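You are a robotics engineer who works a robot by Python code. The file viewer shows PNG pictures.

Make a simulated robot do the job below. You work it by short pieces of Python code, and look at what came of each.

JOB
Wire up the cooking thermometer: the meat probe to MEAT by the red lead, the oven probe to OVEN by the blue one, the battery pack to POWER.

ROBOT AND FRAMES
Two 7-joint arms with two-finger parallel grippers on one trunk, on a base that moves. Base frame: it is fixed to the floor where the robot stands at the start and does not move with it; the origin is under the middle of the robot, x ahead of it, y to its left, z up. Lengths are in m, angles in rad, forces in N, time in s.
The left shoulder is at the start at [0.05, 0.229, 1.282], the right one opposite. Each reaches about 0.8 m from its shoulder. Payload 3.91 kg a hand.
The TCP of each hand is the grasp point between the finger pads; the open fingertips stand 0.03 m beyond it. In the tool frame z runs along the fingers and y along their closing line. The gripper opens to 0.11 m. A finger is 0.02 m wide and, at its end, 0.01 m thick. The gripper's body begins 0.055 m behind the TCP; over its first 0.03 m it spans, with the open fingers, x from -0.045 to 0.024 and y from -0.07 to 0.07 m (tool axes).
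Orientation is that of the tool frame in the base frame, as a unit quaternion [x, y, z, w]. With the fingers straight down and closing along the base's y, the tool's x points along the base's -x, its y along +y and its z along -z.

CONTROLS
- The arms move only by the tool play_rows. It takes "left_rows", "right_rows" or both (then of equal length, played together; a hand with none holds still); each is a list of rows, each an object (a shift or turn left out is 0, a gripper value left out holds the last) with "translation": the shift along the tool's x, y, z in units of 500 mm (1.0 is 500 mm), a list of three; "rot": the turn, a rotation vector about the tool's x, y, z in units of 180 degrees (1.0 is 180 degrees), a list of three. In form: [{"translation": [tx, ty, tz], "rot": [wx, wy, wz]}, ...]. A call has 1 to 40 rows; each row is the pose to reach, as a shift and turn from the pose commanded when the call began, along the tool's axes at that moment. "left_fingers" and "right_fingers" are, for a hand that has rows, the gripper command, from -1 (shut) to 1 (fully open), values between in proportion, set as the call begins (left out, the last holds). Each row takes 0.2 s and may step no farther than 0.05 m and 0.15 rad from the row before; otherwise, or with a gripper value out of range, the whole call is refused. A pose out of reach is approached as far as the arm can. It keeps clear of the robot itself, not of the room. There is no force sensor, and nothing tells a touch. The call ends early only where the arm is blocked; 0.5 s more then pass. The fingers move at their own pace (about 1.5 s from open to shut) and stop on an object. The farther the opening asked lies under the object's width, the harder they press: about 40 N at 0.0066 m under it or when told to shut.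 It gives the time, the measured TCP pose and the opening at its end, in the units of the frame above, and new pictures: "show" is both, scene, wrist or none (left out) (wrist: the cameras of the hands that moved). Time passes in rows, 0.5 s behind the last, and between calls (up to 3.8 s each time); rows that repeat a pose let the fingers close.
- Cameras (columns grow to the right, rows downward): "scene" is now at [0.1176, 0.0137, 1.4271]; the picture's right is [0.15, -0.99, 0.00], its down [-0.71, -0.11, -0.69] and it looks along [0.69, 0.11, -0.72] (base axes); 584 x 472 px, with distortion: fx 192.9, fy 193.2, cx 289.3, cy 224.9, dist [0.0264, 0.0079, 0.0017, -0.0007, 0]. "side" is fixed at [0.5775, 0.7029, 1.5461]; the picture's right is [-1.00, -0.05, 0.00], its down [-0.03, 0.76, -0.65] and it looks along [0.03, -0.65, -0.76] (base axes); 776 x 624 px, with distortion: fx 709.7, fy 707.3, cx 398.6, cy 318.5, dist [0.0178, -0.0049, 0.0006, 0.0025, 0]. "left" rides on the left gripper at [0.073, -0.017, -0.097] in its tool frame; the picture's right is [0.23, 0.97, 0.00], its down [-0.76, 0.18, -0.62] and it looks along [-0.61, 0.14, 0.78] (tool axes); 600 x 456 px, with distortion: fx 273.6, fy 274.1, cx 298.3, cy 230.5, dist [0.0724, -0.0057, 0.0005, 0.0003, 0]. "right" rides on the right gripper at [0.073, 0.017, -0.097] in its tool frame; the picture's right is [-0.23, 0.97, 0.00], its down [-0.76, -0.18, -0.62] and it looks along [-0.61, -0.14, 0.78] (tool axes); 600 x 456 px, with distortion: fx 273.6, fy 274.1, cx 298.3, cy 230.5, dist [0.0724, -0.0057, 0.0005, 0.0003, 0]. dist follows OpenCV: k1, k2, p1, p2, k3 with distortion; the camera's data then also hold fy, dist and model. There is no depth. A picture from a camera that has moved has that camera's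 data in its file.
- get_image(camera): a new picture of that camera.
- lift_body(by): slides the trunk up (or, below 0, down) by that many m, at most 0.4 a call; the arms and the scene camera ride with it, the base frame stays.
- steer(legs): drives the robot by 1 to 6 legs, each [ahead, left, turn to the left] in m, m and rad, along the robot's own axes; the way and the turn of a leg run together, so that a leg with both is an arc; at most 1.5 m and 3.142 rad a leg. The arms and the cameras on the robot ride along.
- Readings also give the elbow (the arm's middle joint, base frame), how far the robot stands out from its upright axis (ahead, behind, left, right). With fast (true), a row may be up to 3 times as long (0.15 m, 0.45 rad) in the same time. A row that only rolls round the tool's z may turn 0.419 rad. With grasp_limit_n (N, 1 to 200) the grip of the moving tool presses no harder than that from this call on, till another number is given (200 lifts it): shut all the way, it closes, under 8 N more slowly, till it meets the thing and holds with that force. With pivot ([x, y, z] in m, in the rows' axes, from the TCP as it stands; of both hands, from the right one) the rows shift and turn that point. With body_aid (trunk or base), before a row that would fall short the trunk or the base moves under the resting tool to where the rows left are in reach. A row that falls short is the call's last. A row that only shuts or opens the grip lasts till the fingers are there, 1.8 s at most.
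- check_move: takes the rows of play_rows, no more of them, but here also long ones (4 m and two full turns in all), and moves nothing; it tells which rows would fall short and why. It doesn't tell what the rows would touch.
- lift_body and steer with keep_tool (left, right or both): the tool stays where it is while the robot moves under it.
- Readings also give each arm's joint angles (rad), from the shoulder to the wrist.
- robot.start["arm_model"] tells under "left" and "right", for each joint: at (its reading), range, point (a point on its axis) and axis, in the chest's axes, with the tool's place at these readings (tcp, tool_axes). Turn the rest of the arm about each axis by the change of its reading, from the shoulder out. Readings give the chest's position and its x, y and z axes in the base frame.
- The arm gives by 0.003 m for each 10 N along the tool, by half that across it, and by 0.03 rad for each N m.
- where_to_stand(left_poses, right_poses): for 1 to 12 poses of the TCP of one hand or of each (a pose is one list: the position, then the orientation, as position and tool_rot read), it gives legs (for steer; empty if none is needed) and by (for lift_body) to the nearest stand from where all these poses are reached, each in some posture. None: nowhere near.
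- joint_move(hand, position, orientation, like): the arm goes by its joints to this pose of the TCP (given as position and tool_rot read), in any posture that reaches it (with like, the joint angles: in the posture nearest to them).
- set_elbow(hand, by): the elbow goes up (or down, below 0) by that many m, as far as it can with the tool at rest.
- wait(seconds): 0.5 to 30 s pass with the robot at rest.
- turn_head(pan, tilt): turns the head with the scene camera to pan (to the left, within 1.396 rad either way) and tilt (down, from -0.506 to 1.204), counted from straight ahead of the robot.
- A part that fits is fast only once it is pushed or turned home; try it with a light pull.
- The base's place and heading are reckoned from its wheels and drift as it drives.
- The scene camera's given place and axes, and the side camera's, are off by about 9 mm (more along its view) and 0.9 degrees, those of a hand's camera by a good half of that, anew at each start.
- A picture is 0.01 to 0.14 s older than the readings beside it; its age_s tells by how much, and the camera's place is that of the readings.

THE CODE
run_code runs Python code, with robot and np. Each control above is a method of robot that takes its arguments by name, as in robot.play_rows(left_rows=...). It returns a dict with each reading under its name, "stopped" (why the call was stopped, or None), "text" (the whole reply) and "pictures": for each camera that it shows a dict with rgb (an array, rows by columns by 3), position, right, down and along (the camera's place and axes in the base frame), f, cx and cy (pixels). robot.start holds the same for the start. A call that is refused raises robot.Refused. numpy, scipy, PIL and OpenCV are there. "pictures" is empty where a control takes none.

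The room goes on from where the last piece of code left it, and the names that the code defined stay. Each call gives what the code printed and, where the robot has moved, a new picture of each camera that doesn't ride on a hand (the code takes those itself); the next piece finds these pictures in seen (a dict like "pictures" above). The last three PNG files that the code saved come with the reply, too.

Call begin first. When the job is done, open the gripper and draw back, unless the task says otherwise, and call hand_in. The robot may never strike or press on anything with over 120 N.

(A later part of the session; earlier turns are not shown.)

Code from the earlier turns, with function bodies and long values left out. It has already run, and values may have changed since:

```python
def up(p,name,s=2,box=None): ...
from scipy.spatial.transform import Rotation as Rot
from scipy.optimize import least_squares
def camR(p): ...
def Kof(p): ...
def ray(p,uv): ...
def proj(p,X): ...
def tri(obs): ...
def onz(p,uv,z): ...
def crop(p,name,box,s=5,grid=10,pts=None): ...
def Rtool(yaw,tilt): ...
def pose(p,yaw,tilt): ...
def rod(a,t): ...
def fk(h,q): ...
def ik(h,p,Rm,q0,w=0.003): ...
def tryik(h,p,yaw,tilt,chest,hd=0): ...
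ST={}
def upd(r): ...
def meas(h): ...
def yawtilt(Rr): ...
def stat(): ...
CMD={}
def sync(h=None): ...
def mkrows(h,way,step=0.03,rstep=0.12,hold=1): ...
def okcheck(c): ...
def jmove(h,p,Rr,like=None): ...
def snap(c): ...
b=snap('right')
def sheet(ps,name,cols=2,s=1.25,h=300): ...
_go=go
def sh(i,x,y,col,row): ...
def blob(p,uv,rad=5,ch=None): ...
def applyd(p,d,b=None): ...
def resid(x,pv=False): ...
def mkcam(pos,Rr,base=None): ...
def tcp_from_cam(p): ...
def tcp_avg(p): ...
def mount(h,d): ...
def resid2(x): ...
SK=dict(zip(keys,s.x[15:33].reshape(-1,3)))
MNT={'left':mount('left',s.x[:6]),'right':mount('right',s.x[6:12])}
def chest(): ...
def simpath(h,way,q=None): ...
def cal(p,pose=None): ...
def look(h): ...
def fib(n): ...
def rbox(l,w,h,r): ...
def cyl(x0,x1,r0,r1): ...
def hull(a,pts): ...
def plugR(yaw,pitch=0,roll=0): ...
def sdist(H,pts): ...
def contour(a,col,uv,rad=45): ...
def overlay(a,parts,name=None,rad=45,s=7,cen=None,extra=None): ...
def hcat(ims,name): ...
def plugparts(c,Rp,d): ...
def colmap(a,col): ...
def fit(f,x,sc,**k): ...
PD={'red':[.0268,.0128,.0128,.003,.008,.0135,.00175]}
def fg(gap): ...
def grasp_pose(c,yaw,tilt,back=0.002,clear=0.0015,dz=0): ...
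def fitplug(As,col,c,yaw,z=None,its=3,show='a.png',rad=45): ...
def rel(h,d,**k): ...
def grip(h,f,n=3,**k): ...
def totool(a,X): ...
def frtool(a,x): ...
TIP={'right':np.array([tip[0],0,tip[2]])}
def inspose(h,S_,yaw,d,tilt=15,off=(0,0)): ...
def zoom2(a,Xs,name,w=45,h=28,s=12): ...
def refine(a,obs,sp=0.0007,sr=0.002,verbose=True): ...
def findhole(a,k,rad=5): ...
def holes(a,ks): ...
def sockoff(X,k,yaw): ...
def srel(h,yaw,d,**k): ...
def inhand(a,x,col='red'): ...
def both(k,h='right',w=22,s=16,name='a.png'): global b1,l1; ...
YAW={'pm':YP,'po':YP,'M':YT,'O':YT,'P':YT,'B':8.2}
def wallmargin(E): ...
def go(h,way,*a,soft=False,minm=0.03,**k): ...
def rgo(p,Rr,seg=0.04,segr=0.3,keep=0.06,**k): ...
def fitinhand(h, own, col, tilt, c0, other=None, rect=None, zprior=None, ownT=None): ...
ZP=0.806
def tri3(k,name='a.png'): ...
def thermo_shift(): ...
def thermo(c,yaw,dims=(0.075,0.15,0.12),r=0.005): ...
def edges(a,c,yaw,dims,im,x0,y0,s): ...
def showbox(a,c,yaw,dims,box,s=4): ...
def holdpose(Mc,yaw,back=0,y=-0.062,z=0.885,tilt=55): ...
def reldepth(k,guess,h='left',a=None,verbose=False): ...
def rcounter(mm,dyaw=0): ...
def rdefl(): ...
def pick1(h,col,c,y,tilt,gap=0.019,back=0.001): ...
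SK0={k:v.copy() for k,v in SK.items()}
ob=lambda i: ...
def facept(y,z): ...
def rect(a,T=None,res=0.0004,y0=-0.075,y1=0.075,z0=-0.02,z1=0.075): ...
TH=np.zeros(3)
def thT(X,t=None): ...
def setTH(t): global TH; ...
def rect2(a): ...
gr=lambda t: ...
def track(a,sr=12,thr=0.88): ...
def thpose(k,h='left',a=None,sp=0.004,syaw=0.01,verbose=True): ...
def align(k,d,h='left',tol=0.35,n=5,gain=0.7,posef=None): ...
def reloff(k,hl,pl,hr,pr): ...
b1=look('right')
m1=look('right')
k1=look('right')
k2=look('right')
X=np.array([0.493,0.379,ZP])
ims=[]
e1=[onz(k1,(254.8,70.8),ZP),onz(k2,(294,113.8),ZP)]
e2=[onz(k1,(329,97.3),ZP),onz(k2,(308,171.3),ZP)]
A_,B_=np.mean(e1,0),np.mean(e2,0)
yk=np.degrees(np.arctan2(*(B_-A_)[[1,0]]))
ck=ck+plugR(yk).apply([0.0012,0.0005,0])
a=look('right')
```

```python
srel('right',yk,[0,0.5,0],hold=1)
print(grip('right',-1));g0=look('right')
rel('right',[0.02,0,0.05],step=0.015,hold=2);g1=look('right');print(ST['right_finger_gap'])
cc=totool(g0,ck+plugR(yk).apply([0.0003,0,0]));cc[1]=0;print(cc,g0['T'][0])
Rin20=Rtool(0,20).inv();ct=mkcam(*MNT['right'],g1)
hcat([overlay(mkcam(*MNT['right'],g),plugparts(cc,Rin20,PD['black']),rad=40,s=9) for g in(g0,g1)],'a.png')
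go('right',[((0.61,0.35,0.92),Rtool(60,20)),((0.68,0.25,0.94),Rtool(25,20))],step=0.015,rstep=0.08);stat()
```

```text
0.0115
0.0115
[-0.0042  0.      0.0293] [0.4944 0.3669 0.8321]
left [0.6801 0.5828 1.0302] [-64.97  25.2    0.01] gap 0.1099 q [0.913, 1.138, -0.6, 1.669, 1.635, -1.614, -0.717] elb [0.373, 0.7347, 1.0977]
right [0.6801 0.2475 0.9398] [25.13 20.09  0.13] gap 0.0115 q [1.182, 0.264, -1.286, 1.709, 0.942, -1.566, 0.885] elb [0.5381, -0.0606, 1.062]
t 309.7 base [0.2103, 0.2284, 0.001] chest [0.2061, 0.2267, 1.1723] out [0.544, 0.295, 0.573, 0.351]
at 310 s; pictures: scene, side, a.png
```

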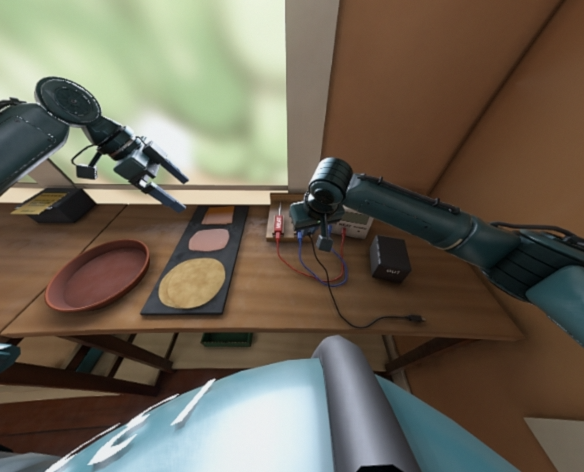

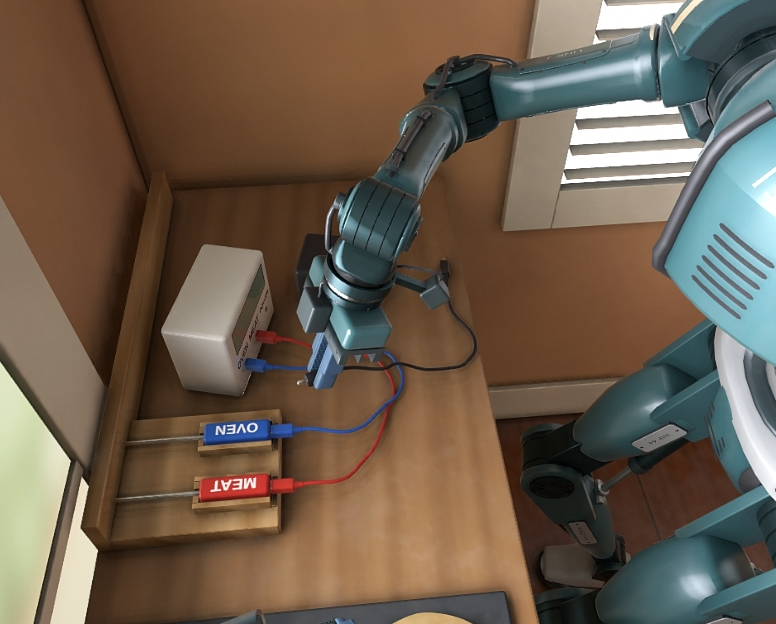

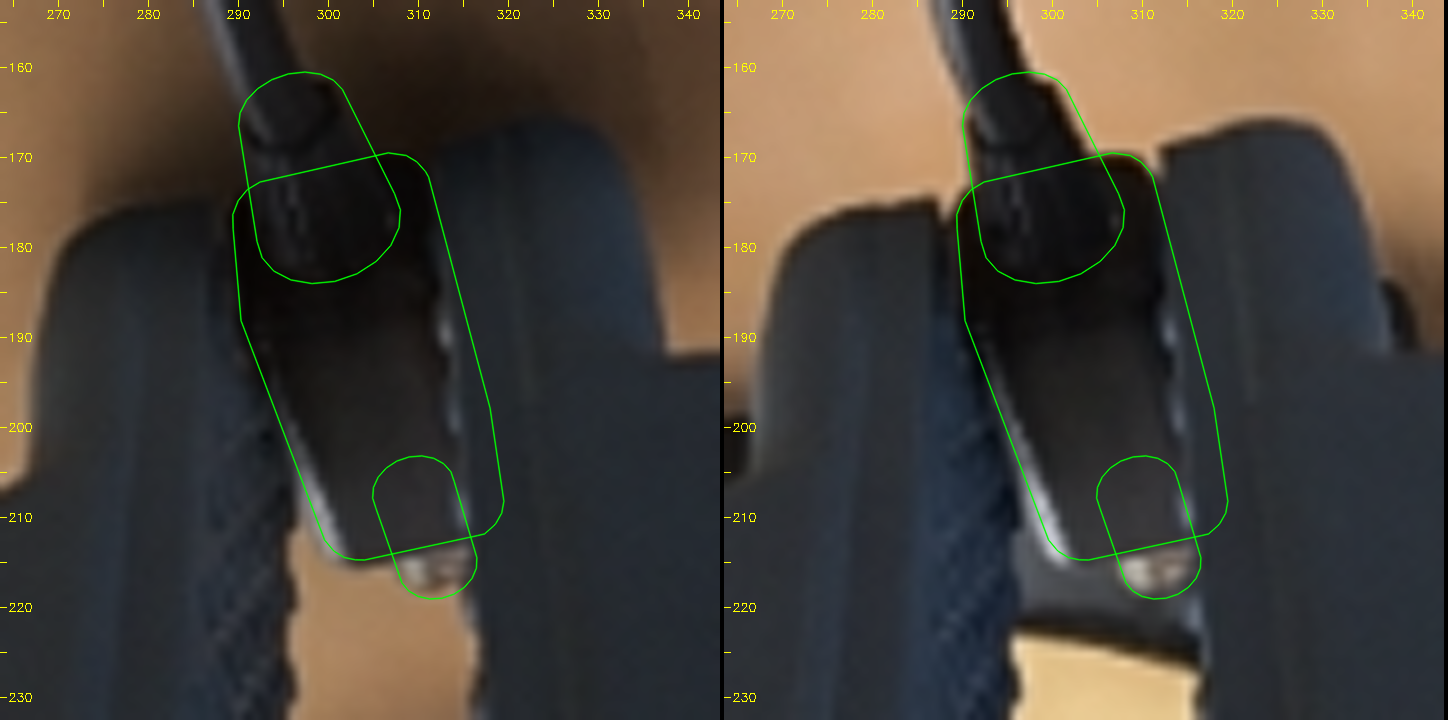

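```python
TIP['right']=cc+Rin20.apply([0.0222,0,0])
# update the thermometer's place from the picture m1
obs,names=track(m1,sr=20);print(names)
X0s=[Rot.from_euler('z',-TH[2]).apply(X-SK0['M']-[TH[0],TH[1],0])+SK0['M'] for X,_,_ in obs]
s=least_squares(lambda t:np.concatenate([proj(m1,thT(X,t))-o[1] for X,o in zip(X0s,obs)]+[(t-TH)/[.002,.002,.01]*0.15]),TH,x_scale=[.001,.001,.01]);print(TH,s.x,s.fun.std());setTH(s.x)
p,Rr=inspose('right',SK['P'],YAW['P'],-0.035,20,(0,0.055));rgo(p,Rr,keep=0.085,step=0.015,rstep=0.08)
p,Rr=inspose('right',SK['P'],YAW['P'],-0.022,20);rgo(p,Rr,keep=0.06,step=0.01,hold=2,seg=0.03)
r=thpose('P','right');up(r,'r.png');stat()
```

```text
['V', 'EN', 'ME', 'AT', 'PO', 'WER', 'hP']
[ 0.0015 -0.0009  0.0176] [0.004  0.0003 0.011 ] 0.12268488768766923
elbow lowered [0.5106, -0.091, 1.0155] 0.101
elbow lowered [0.4835, -0.0853, 0.9777] 0.11
elbow [0.4735, -0.0969, 0.9746] 0.1
elbow [0.4609, -0.1001, 0.9621] 0.099
off [-21.42  -0.69  -0.38] relyaw 0.22 ['Ov', 'V', 'EN', 'ME', 'AT'] res 0.12 defl [ 1.  -1.5 -0.8] [-6.45 19.99  0.18]
left [0.68   0.5828 1.0303] [-64.97  25.2    0.01] gap 0.1099 q [0.913, 1.138, -0.602, 1.669, 1.635, -1.614, -0.717] elb [0.3748, 0.7339, 1.1004]
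right [0.7312 0.098  0.8607] [-6.37 19.95  0.19] gap 0.0115 q [0.719, 0.374, -0.808, 1.649, 0.496, -1.669, 0.885] elb [0.4609, -0.1001, 0.9621]
t 317.6 base [0.2103, 0.2284, 0.001] chest [0.2061, 0.2288, 1.1713] out [0.549, 0.295, 0.573, 0.4]
at 318 s; pictures: scene, side, r.png
```

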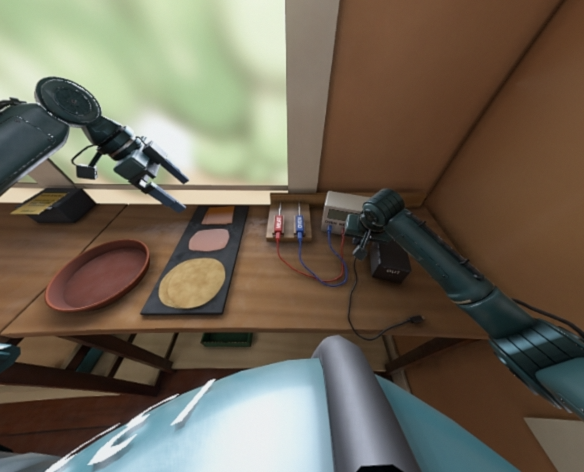

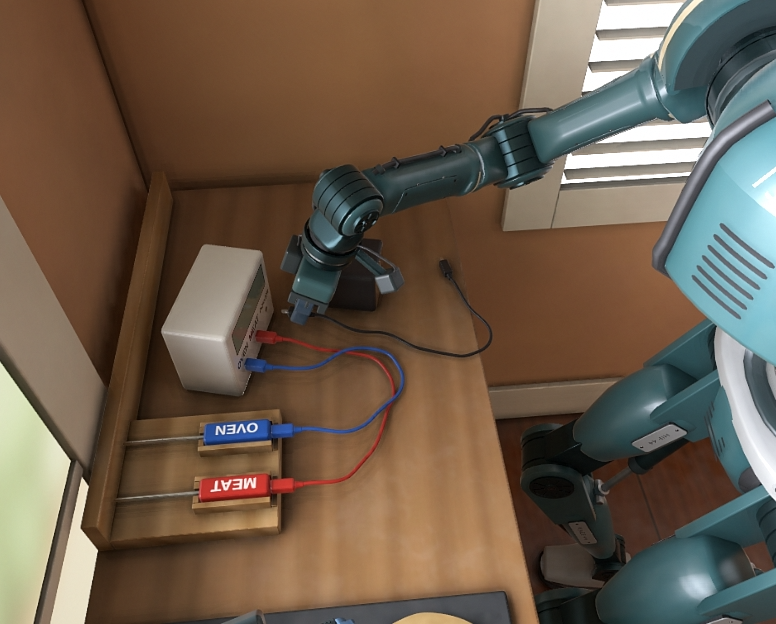

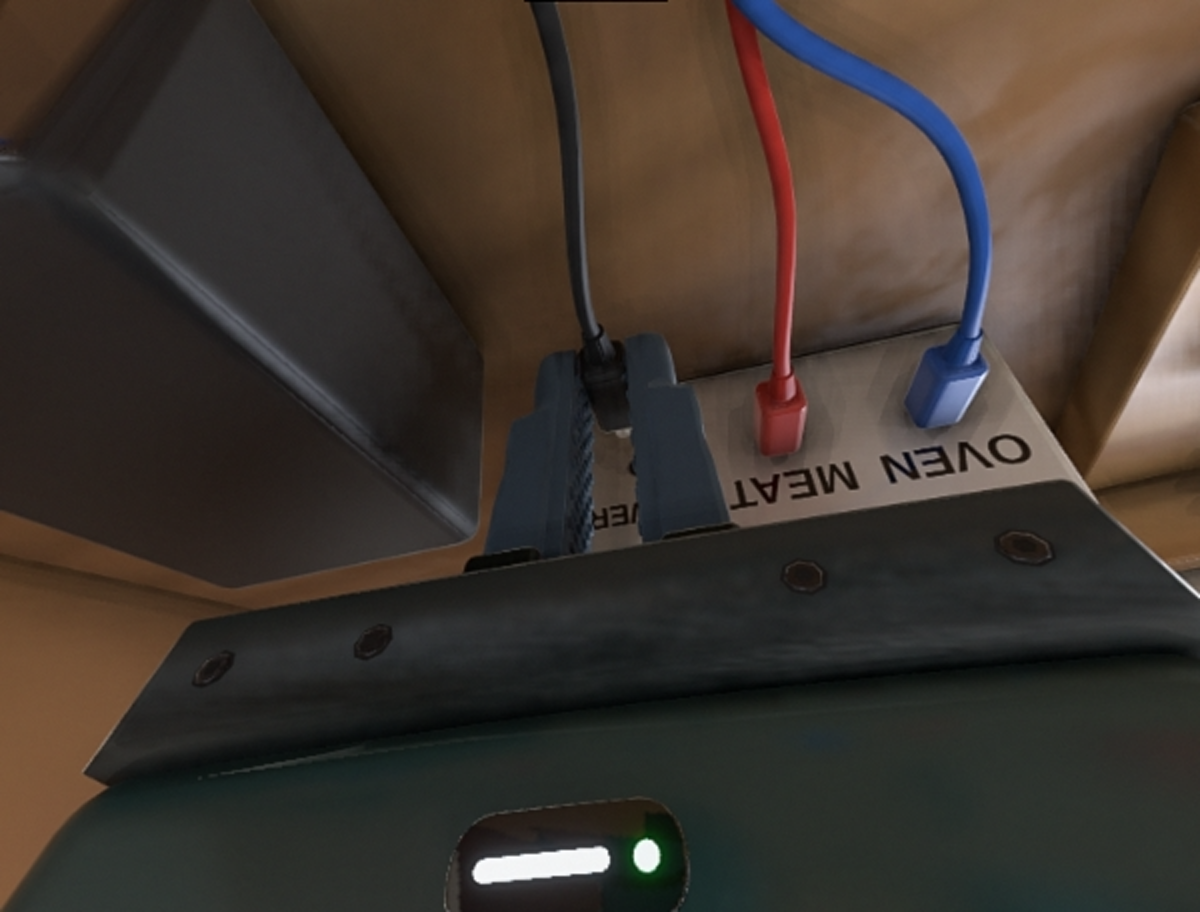

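```python
go('left',[((0.70,0.36,0.98),Rtool(-78,33)),((0.72,0.225,0.905),Rtool(-78,35))],step=0.025,hold=3,fingers=fg(0.075))
srel('right',YAW['P'],[13,0.5,0.3])
r=thpose('P','right');l1=look('left');up(l1,'l.png')
Xt=frtool(r,TIP['right']);sd=snap('side')
hcat([zoom2(l1,[Xt,SK['P']],None,22,20,16),crop(r,None,(295,200,330,240),16,5,pts=proj(r,[Xt,SK['P']]))],'a.png');print(proj(l1,[Xt,SK['P']]))
```

```text
off [-7.58 -0.12  1.26] relyaw 0.09 ['Ov', 'V', 'EN', 'ME', 'AT'] res 0.1 defl [ 1.2 -1.   0.6] [-6.46 20.13  0.14]
[[314.1875 203.3211]
 [320.5645 204.3536]]
at 323 s; pictures: scene, side, l.png, a.png
```

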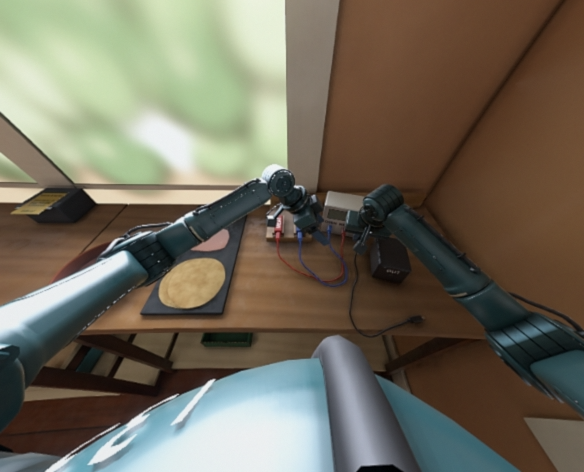

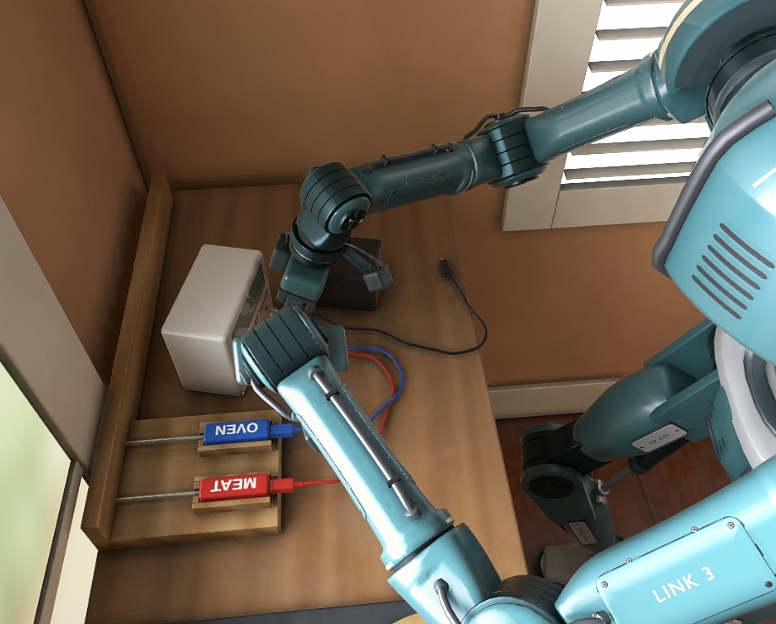

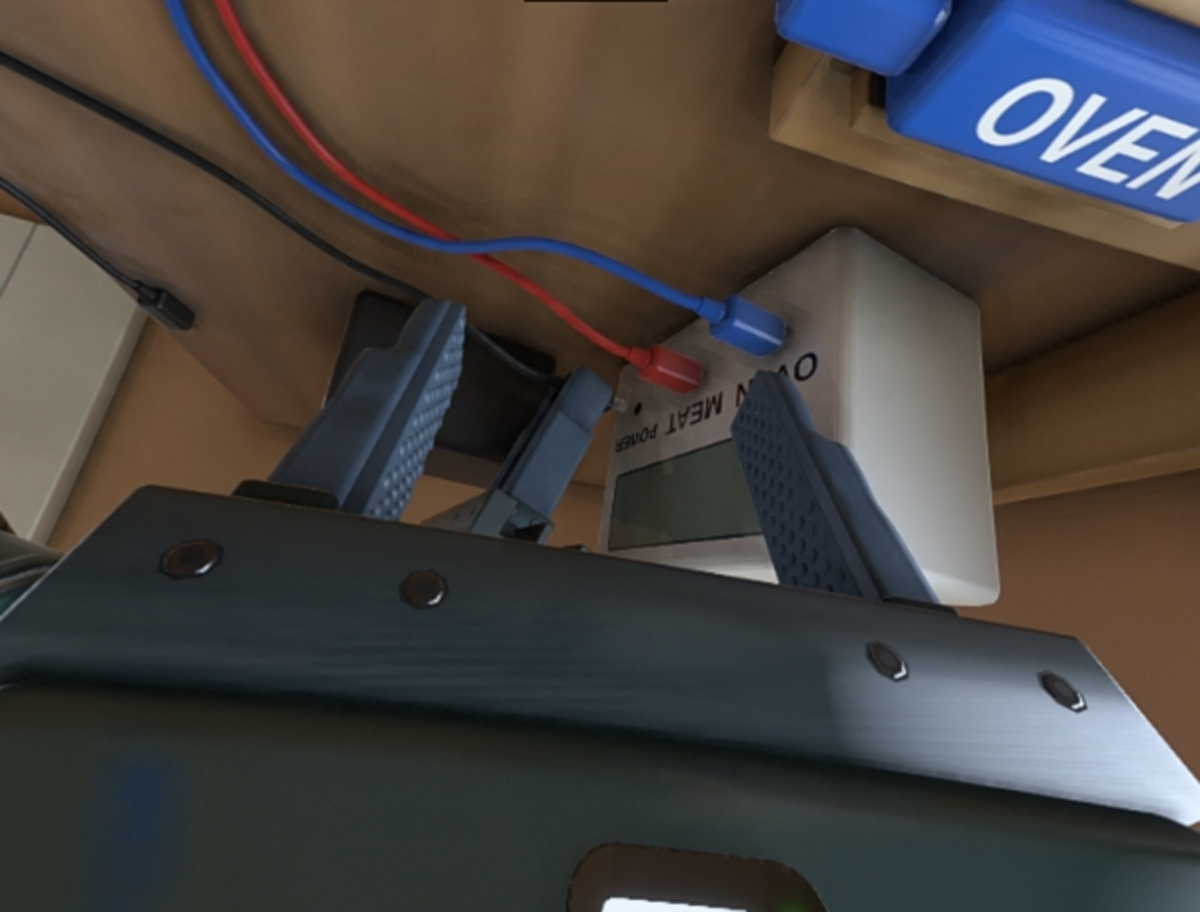

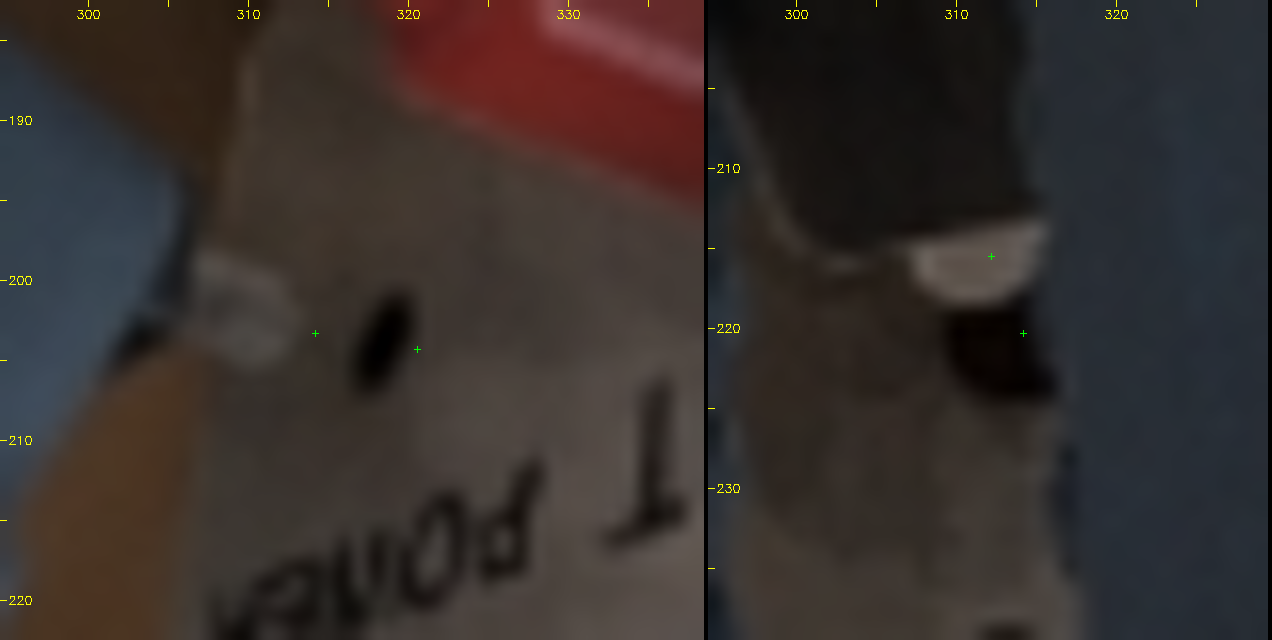

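```python
def holdL(back=0,y=0.062,z=0.888,tilt=55):
    yaw=YAW['M'];Rr=Rtool(yaw-90,tilt);p=np.array([SK['M'][0],SK['M'][1],z])+plugR(yaw).apply([0.04,y,0]);return p-Rr.apply([0,0,back]),Rr
print(holdL()[0]);print(robot.check_move(left_rows=mkrows('left',[((0.78,0.30,0.96),Rtool(-90,45)),holdL(0.06),holdL()])[0])['text'])
ch=np.array([0.206,0.228,1.172])
for hd in(0,-12,-16):
    print(hd)
    for n,h,p,yaw,t in [('holdL','left',holdL()[0],-96.7,55),('P','right',(0.76,0.095,0.861),-6.7,20),('blkR','left',(0.546,-0.02,0.832),-70,20),('bat','left',(0.615,0.025,0.862),-5,20),('stop','right',(0.765,0.0,0.84),85,40)]:
        q,e,mg=tryik(h,p,yaw,t,ch,hd);E=Rot.from_euler('z',hd,degrees=True).apply(fk(h,q)[2][3])+ch;print('  ',n,round(e,3),round(mg,2),np.round(q,2),E,round(wallmargin(E),3))
```

```text
[0.8408 0.1943 0.888 ]
left hand would fall short: row 8, 9, 10, 11 (row 8: the arm is stretched; short by 0.018 m and 0.035 rad; no clear posture reaches the last pose from here; it does with the base 0.1 m ahead and 0.0 to the left; it does with the tool turned by [-0.035, -0.297, 0.436] rad about the base axes; with body_aid the robot looks for a place from which the rows are in reach)
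0
   holdL 0.068 0.1 [ 1.25 -0.12 -0.97  0.13  1.89 -1.31 -1.7 ] [0.5497 0.4038 1.0862] 0.59
   P 0.0 0.41 [ 0.82  0.37 -0.88  1.52  0.56 -1.6   0.88] [ 0.48   -0.0986  0.9803] 0.098
   blkR 0.0 0.08 [ 1.02 -0.32 -1.56  1.24  0.9  -1.24  0.35] [0.5018 0.3407 1.0219] 0.534
   bat 0.0 0.04 [ 1.19 -0.36 -1.62  1.14  0.86 -1.47  1.47] [0.5183 0.3285 1.0663] 0.519
   stop 0.0 0.68 [ 0.85  0.64 -0.81  1.07  1.64 -1.33 -1.36] [ 0.4593 -0.1733  1.0125] 0.026
-12
   holdL 0.0 0.62 [ 1.01  0.24 -0.65  0.65  1.61 -1.33 -1.45] [0.5762 0.4473 1.0252] 0.63
   P 0.0 0.57 [ 1.08  0.17 -1.24  1.25  0.77 -1.41  0.91] [ 0.47   -0.0963  1.0328] 0.101
   blkR 0.0 0.3 [ 0.91 -0.1  -1.39  1.44  0.74 -1.37  0.43] [0.5308 0.3408 0.9871] 0.53
   bat 0.0 0.29 [ 1.24 -0.11 -1.63  1.37  0.91 -1.51  1.65] [0.5743 0.3286 1.0729] 0.512
   stop 0.0 0.63 [ 1.07  0.27 -0.97  0.67  1.64 -1.37 -1.53] [ 0.4579 -0.1288  1.0353] 0.07
-16
   holdL 0.0 0.72 [ 0.96  0.39 -0.71  0.82  1.71 -1.28 -1.38] [0.5837 0.4685 1.0163] 0.65
   P 0.0 0.48 [ 1.14  0.07 -1.32  1.16  0.82 -1.36  0.89] [ 0.4627 -0.0878  1.046 ] 0.111
   blkR 0.0 0.37 [ 0.87 -0.04 -1.33  1.5   0.69 -1.42  0.45] [0.5384 0.3394 0.9758] 0.527
   bat 0.0 0.37 [ 1.31 -0.03 -1.7   1.44  0.98 -1.48  1.74] [0.5955 0.3238 1.0895] 0.504
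   stop 0.0 0.39 [ 1.14  0.1  -1.    0.43  1.64 -1.39 -1.64] [ 0.4622 -0.0996  1.0532] 0.099
at 323 s; pictures: scene, side
```

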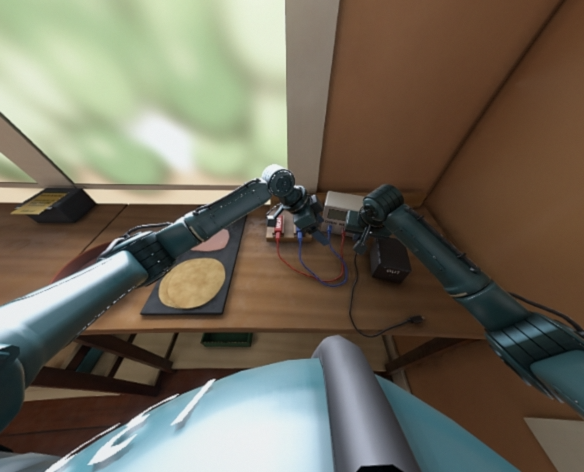

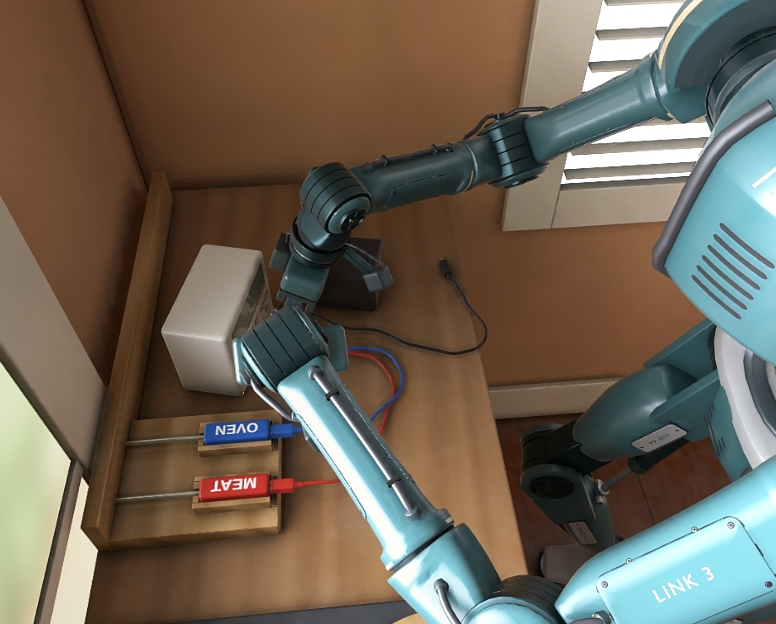

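```python
import inspect
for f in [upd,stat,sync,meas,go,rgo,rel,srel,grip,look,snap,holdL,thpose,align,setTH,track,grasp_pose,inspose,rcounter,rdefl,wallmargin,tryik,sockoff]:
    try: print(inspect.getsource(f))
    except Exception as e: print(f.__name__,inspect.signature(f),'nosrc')
```

```text
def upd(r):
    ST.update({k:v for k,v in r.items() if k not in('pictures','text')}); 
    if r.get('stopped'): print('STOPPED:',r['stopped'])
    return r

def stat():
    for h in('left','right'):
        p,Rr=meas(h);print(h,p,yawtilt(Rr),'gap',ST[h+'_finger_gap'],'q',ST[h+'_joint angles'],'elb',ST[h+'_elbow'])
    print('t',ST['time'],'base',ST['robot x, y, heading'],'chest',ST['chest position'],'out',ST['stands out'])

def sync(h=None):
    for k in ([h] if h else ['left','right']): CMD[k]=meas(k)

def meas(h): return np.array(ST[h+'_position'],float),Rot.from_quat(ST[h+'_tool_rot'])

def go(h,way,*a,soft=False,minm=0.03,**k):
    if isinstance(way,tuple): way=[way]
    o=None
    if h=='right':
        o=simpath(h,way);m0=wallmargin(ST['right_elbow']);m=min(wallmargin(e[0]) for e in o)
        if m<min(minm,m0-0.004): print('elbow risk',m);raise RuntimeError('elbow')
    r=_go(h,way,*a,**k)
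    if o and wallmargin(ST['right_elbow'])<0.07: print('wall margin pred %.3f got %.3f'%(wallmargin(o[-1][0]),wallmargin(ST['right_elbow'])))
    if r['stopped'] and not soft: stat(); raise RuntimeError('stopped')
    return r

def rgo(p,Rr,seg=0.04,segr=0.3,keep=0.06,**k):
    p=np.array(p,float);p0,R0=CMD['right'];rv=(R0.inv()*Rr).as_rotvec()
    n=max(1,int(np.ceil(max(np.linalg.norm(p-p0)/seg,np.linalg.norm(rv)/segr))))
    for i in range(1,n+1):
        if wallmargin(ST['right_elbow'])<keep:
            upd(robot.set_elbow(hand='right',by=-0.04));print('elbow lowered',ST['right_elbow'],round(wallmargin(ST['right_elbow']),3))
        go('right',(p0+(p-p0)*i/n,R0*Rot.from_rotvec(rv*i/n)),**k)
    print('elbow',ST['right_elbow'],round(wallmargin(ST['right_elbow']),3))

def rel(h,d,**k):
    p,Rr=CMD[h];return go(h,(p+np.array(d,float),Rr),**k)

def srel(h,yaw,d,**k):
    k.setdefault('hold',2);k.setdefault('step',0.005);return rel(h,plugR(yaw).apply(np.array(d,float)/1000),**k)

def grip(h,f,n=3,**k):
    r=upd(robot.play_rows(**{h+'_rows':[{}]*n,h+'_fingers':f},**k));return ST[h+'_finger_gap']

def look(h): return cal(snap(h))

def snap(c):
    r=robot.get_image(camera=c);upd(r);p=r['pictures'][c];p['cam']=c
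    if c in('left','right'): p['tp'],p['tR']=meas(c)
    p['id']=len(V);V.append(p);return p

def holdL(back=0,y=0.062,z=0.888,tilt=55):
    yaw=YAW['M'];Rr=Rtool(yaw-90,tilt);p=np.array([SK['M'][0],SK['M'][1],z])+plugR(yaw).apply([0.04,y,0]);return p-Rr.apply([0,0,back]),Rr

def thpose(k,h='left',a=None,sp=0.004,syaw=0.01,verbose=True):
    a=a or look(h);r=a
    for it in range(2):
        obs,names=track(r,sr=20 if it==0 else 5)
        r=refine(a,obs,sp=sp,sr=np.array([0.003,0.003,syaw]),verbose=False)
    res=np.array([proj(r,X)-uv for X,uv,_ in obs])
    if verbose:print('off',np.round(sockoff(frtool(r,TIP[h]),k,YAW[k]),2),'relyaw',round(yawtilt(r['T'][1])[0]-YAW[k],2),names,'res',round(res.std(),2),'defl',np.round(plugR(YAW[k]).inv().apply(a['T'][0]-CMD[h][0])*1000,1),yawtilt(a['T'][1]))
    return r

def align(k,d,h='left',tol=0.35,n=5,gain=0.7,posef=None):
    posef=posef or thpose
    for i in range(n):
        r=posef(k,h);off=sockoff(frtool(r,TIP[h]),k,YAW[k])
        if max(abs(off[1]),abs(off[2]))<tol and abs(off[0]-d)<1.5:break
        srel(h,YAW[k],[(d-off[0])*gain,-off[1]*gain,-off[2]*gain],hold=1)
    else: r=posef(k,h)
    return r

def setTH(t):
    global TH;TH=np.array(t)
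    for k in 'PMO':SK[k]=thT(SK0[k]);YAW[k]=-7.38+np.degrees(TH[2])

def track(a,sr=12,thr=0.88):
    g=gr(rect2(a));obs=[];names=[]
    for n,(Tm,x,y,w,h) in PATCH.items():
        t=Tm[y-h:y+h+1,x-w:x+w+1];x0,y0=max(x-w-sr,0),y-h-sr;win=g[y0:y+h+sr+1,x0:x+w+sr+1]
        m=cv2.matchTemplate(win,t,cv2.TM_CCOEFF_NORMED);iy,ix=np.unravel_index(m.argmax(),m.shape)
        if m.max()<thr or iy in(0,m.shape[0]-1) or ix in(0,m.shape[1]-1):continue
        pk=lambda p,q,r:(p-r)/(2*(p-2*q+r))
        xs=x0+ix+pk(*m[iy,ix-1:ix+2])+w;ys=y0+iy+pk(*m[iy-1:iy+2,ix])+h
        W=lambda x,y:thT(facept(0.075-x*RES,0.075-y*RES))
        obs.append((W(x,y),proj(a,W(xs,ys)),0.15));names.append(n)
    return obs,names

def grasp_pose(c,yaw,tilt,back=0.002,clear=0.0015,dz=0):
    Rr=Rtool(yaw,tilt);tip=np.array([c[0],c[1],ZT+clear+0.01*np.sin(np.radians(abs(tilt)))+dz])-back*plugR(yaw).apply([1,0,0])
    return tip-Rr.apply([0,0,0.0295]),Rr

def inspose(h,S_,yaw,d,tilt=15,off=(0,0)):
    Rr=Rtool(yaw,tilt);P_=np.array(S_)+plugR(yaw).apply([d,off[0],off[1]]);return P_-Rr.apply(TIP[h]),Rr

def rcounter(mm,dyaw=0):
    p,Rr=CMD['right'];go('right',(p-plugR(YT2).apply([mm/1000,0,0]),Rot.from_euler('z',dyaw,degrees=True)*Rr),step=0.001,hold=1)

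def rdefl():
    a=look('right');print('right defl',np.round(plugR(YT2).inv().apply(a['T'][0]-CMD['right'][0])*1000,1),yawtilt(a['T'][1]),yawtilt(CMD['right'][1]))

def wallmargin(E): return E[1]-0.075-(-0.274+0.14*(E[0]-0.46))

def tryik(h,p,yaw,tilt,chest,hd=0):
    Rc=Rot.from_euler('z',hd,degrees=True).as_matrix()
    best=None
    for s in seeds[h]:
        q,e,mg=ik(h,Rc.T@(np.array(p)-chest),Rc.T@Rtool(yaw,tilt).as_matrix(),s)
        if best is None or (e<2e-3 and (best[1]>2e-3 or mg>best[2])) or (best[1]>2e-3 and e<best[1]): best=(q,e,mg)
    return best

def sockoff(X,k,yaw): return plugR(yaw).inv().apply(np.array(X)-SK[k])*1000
at 323 s; pictures: none, as the robot has not moved
```

```python
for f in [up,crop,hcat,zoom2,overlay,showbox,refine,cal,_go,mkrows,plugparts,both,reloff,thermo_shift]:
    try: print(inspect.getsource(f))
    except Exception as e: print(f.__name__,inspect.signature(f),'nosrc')
sd=snap('side');up(sd,'side');a=look('left');up(a,'l');b=look('right');up(b,'r');stat();print(TH,SK,YAW,TIP,PD)
```

```text
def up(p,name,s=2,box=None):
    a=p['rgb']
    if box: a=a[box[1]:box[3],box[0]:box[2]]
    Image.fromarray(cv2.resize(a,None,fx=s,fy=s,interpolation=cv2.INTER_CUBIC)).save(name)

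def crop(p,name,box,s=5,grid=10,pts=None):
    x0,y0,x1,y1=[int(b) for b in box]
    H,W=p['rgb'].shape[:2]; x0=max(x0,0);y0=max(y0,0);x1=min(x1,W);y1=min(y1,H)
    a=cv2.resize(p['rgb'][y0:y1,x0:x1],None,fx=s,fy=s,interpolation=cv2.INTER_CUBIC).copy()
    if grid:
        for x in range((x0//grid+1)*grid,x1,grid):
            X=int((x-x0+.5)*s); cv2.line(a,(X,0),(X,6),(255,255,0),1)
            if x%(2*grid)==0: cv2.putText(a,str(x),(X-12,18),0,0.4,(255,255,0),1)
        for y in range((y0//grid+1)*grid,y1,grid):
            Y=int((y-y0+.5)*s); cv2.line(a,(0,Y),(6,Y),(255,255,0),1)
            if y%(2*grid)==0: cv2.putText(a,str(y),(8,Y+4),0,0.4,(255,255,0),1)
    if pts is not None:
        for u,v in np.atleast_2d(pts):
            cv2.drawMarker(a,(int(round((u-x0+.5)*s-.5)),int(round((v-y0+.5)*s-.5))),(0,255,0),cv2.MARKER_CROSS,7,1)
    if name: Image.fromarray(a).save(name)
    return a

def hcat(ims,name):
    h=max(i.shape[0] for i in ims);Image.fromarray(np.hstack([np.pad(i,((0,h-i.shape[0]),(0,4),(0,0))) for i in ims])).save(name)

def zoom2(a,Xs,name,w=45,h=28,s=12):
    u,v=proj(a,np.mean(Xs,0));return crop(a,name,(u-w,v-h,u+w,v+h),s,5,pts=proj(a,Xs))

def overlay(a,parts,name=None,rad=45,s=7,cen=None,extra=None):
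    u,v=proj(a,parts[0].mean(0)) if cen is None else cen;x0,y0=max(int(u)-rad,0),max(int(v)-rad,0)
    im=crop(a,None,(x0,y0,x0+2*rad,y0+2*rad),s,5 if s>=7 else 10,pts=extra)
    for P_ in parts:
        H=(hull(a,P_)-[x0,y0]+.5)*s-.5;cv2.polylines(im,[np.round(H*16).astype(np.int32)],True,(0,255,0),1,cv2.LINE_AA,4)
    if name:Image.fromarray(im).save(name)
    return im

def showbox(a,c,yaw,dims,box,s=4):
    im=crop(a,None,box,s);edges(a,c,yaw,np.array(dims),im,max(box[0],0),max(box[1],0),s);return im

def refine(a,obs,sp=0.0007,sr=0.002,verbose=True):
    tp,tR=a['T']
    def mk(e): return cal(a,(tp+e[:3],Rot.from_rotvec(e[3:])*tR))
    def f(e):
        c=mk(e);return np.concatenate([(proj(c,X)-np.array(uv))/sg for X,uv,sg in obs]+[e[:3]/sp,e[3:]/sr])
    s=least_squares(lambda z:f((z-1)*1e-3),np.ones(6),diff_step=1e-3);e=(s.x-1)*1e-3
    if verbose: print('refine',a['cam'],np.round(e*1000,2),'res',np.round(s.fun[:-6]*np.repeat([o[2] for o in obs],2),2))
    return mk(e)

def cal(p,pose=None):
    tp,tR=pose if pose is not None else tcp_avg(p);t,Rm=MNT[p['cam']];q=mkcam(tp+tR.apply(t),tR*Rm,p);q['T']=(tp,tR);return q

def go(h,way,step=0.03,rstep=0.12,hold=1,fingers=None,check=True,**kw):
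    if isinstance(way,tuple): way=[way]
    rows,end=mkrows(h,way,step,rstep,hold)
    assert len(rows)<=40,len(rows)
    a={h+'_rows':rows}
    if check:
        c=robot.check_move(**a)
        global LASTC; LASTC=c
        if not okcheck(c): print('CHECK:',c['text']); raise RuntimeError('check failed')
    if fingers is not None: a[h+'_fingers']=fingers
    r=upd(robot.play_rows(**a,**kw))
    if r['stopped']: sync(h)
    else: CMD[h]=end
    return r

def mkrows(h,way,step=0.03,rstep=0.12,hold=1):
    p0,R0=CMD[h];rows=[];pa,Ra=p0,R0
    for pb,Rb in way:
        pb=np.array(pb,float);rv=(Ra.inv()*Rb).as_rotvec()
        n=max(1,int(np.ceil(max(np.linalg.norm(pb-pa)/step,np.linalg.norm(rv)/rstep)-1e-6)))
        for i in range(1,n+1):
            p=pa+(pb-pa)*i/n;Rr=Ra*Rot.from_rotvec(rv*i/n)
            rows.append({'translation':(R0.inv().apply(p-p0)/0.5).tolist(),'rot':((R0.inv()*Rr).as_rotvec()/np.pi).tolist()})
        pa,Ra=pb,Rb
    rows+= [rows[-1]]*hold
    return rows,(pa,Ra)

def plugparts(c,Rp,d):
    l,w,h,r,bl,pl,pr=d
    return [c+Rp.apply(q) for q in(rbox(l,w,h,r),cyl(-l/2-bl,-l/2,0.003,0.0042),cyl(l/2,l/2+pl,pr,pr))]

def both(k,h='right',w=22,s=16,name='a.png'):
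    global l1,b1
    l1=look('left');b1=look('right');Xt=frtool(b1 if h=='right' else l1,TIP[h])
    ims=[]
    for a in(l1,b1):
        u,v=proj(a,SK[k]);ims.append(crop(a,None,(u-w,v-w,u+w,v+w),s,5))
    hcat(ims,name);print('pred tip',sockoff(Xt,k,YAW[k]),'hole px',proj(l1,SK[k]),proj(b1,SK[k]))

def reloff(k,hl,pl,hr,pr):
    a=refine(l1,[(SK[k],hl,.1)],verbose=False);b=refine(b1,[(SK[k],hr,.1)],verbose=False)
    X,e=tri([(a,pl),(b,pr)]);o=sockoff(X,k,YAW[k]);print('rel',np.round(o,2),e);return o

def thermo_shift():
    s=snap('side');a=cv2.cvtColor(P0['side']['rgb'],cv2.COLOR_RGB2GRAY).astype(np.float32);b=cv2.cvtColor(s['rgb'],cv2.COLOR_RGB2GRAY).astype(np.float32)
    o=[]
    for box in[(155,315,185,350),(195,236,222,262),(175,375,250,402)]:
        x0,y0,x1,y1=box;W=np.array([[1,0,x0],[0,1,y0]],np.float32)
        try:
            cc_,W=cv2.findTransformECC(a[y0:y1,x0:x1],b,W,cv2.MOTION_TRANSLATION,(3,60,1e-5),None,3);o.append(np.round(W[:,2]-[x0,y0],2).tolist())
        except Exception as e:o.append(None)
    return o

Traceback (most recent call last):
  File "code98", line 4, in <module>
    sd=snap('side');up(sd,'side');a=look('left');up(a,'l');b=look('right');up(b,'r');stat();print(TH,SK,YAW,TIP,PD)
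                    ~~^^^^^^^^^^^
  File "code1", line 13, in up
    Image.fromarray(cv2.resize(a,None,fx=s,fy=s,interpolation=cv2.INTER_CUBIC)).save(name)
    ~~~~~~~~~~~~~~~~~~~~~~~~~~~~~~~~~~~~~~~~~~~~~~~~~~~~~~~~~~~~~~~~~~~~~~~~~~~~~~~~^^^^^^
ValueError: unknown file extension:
at 323 s; pictures: none, as the robot has not moved
```

```python
sd=snap('side');up(sd,'side.png');a=look('left');up(a,'l.png');b=look('right');up(b,'r.png');stat();print(TH,SK,YAW,TIP,PD)
```

```text
left [0.7212 0.2229 0.9048] [-77.71  34.85   0.14] gap 0.0747 q [0.918, 0.34, -0.962, 1.497, 1.19, -1.274, -0.487] elb [0.498, 0.542, 0.9998]
right [0.7445 0.0963 0.8622] [-6.5  20.07  0.1 ] gap 0.0115 q [0.747, 0.358, -0.805, 1.59, 0.501, -1.649, 0.859] elb [0.4686, -0.0952, 0.9662]
t 322.8 base [0.2103, 0.2284, 0.001] chest [0.2062, 0.2288, 1.1713] out [0.569, 0.295, 0.39, 0.396]
[0.004  0.0003 0.011 ] {'P': array([0.7883, 0.0918, 0.8354]), 'M': array([0.7938, 0.1374, 0.8352]), 'O': array([0.7991, 0.183 , 0.8352]), 'po': array([0.7486, 0.2783, 0.8352]), 'pm': array([0.7386, 0.3475, 0.8352]), 'B': array([0.6412, 0.0336, 0.8361])} {'pm': 8.2, 'po': 8.2, 'M': np.float64(-6.750343368717003), 'O': np.float64(-6.750343368717003), 'P': np.float64(-6.750343368717003), 'B': 8.2} {'right': array([-0.025 ,  0.    ,  0.0369]), 'left': array([-0.0285, -0.0002,  0.0384])} {'red': [0.0262, 0.0122, 0.0122, 0.0025, 0.008, 0.014, 0.00175], 'blue': [0.0262, 0.0122, 0.0122, 0.0025, 0.008, 0.014, 0.00175], 'black': [0.026, 0.012, 0.012, 0.0025, 0.009, 0.009, 0.00275]}
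at 323 s; pictures: side.png, l.png, r.png
```

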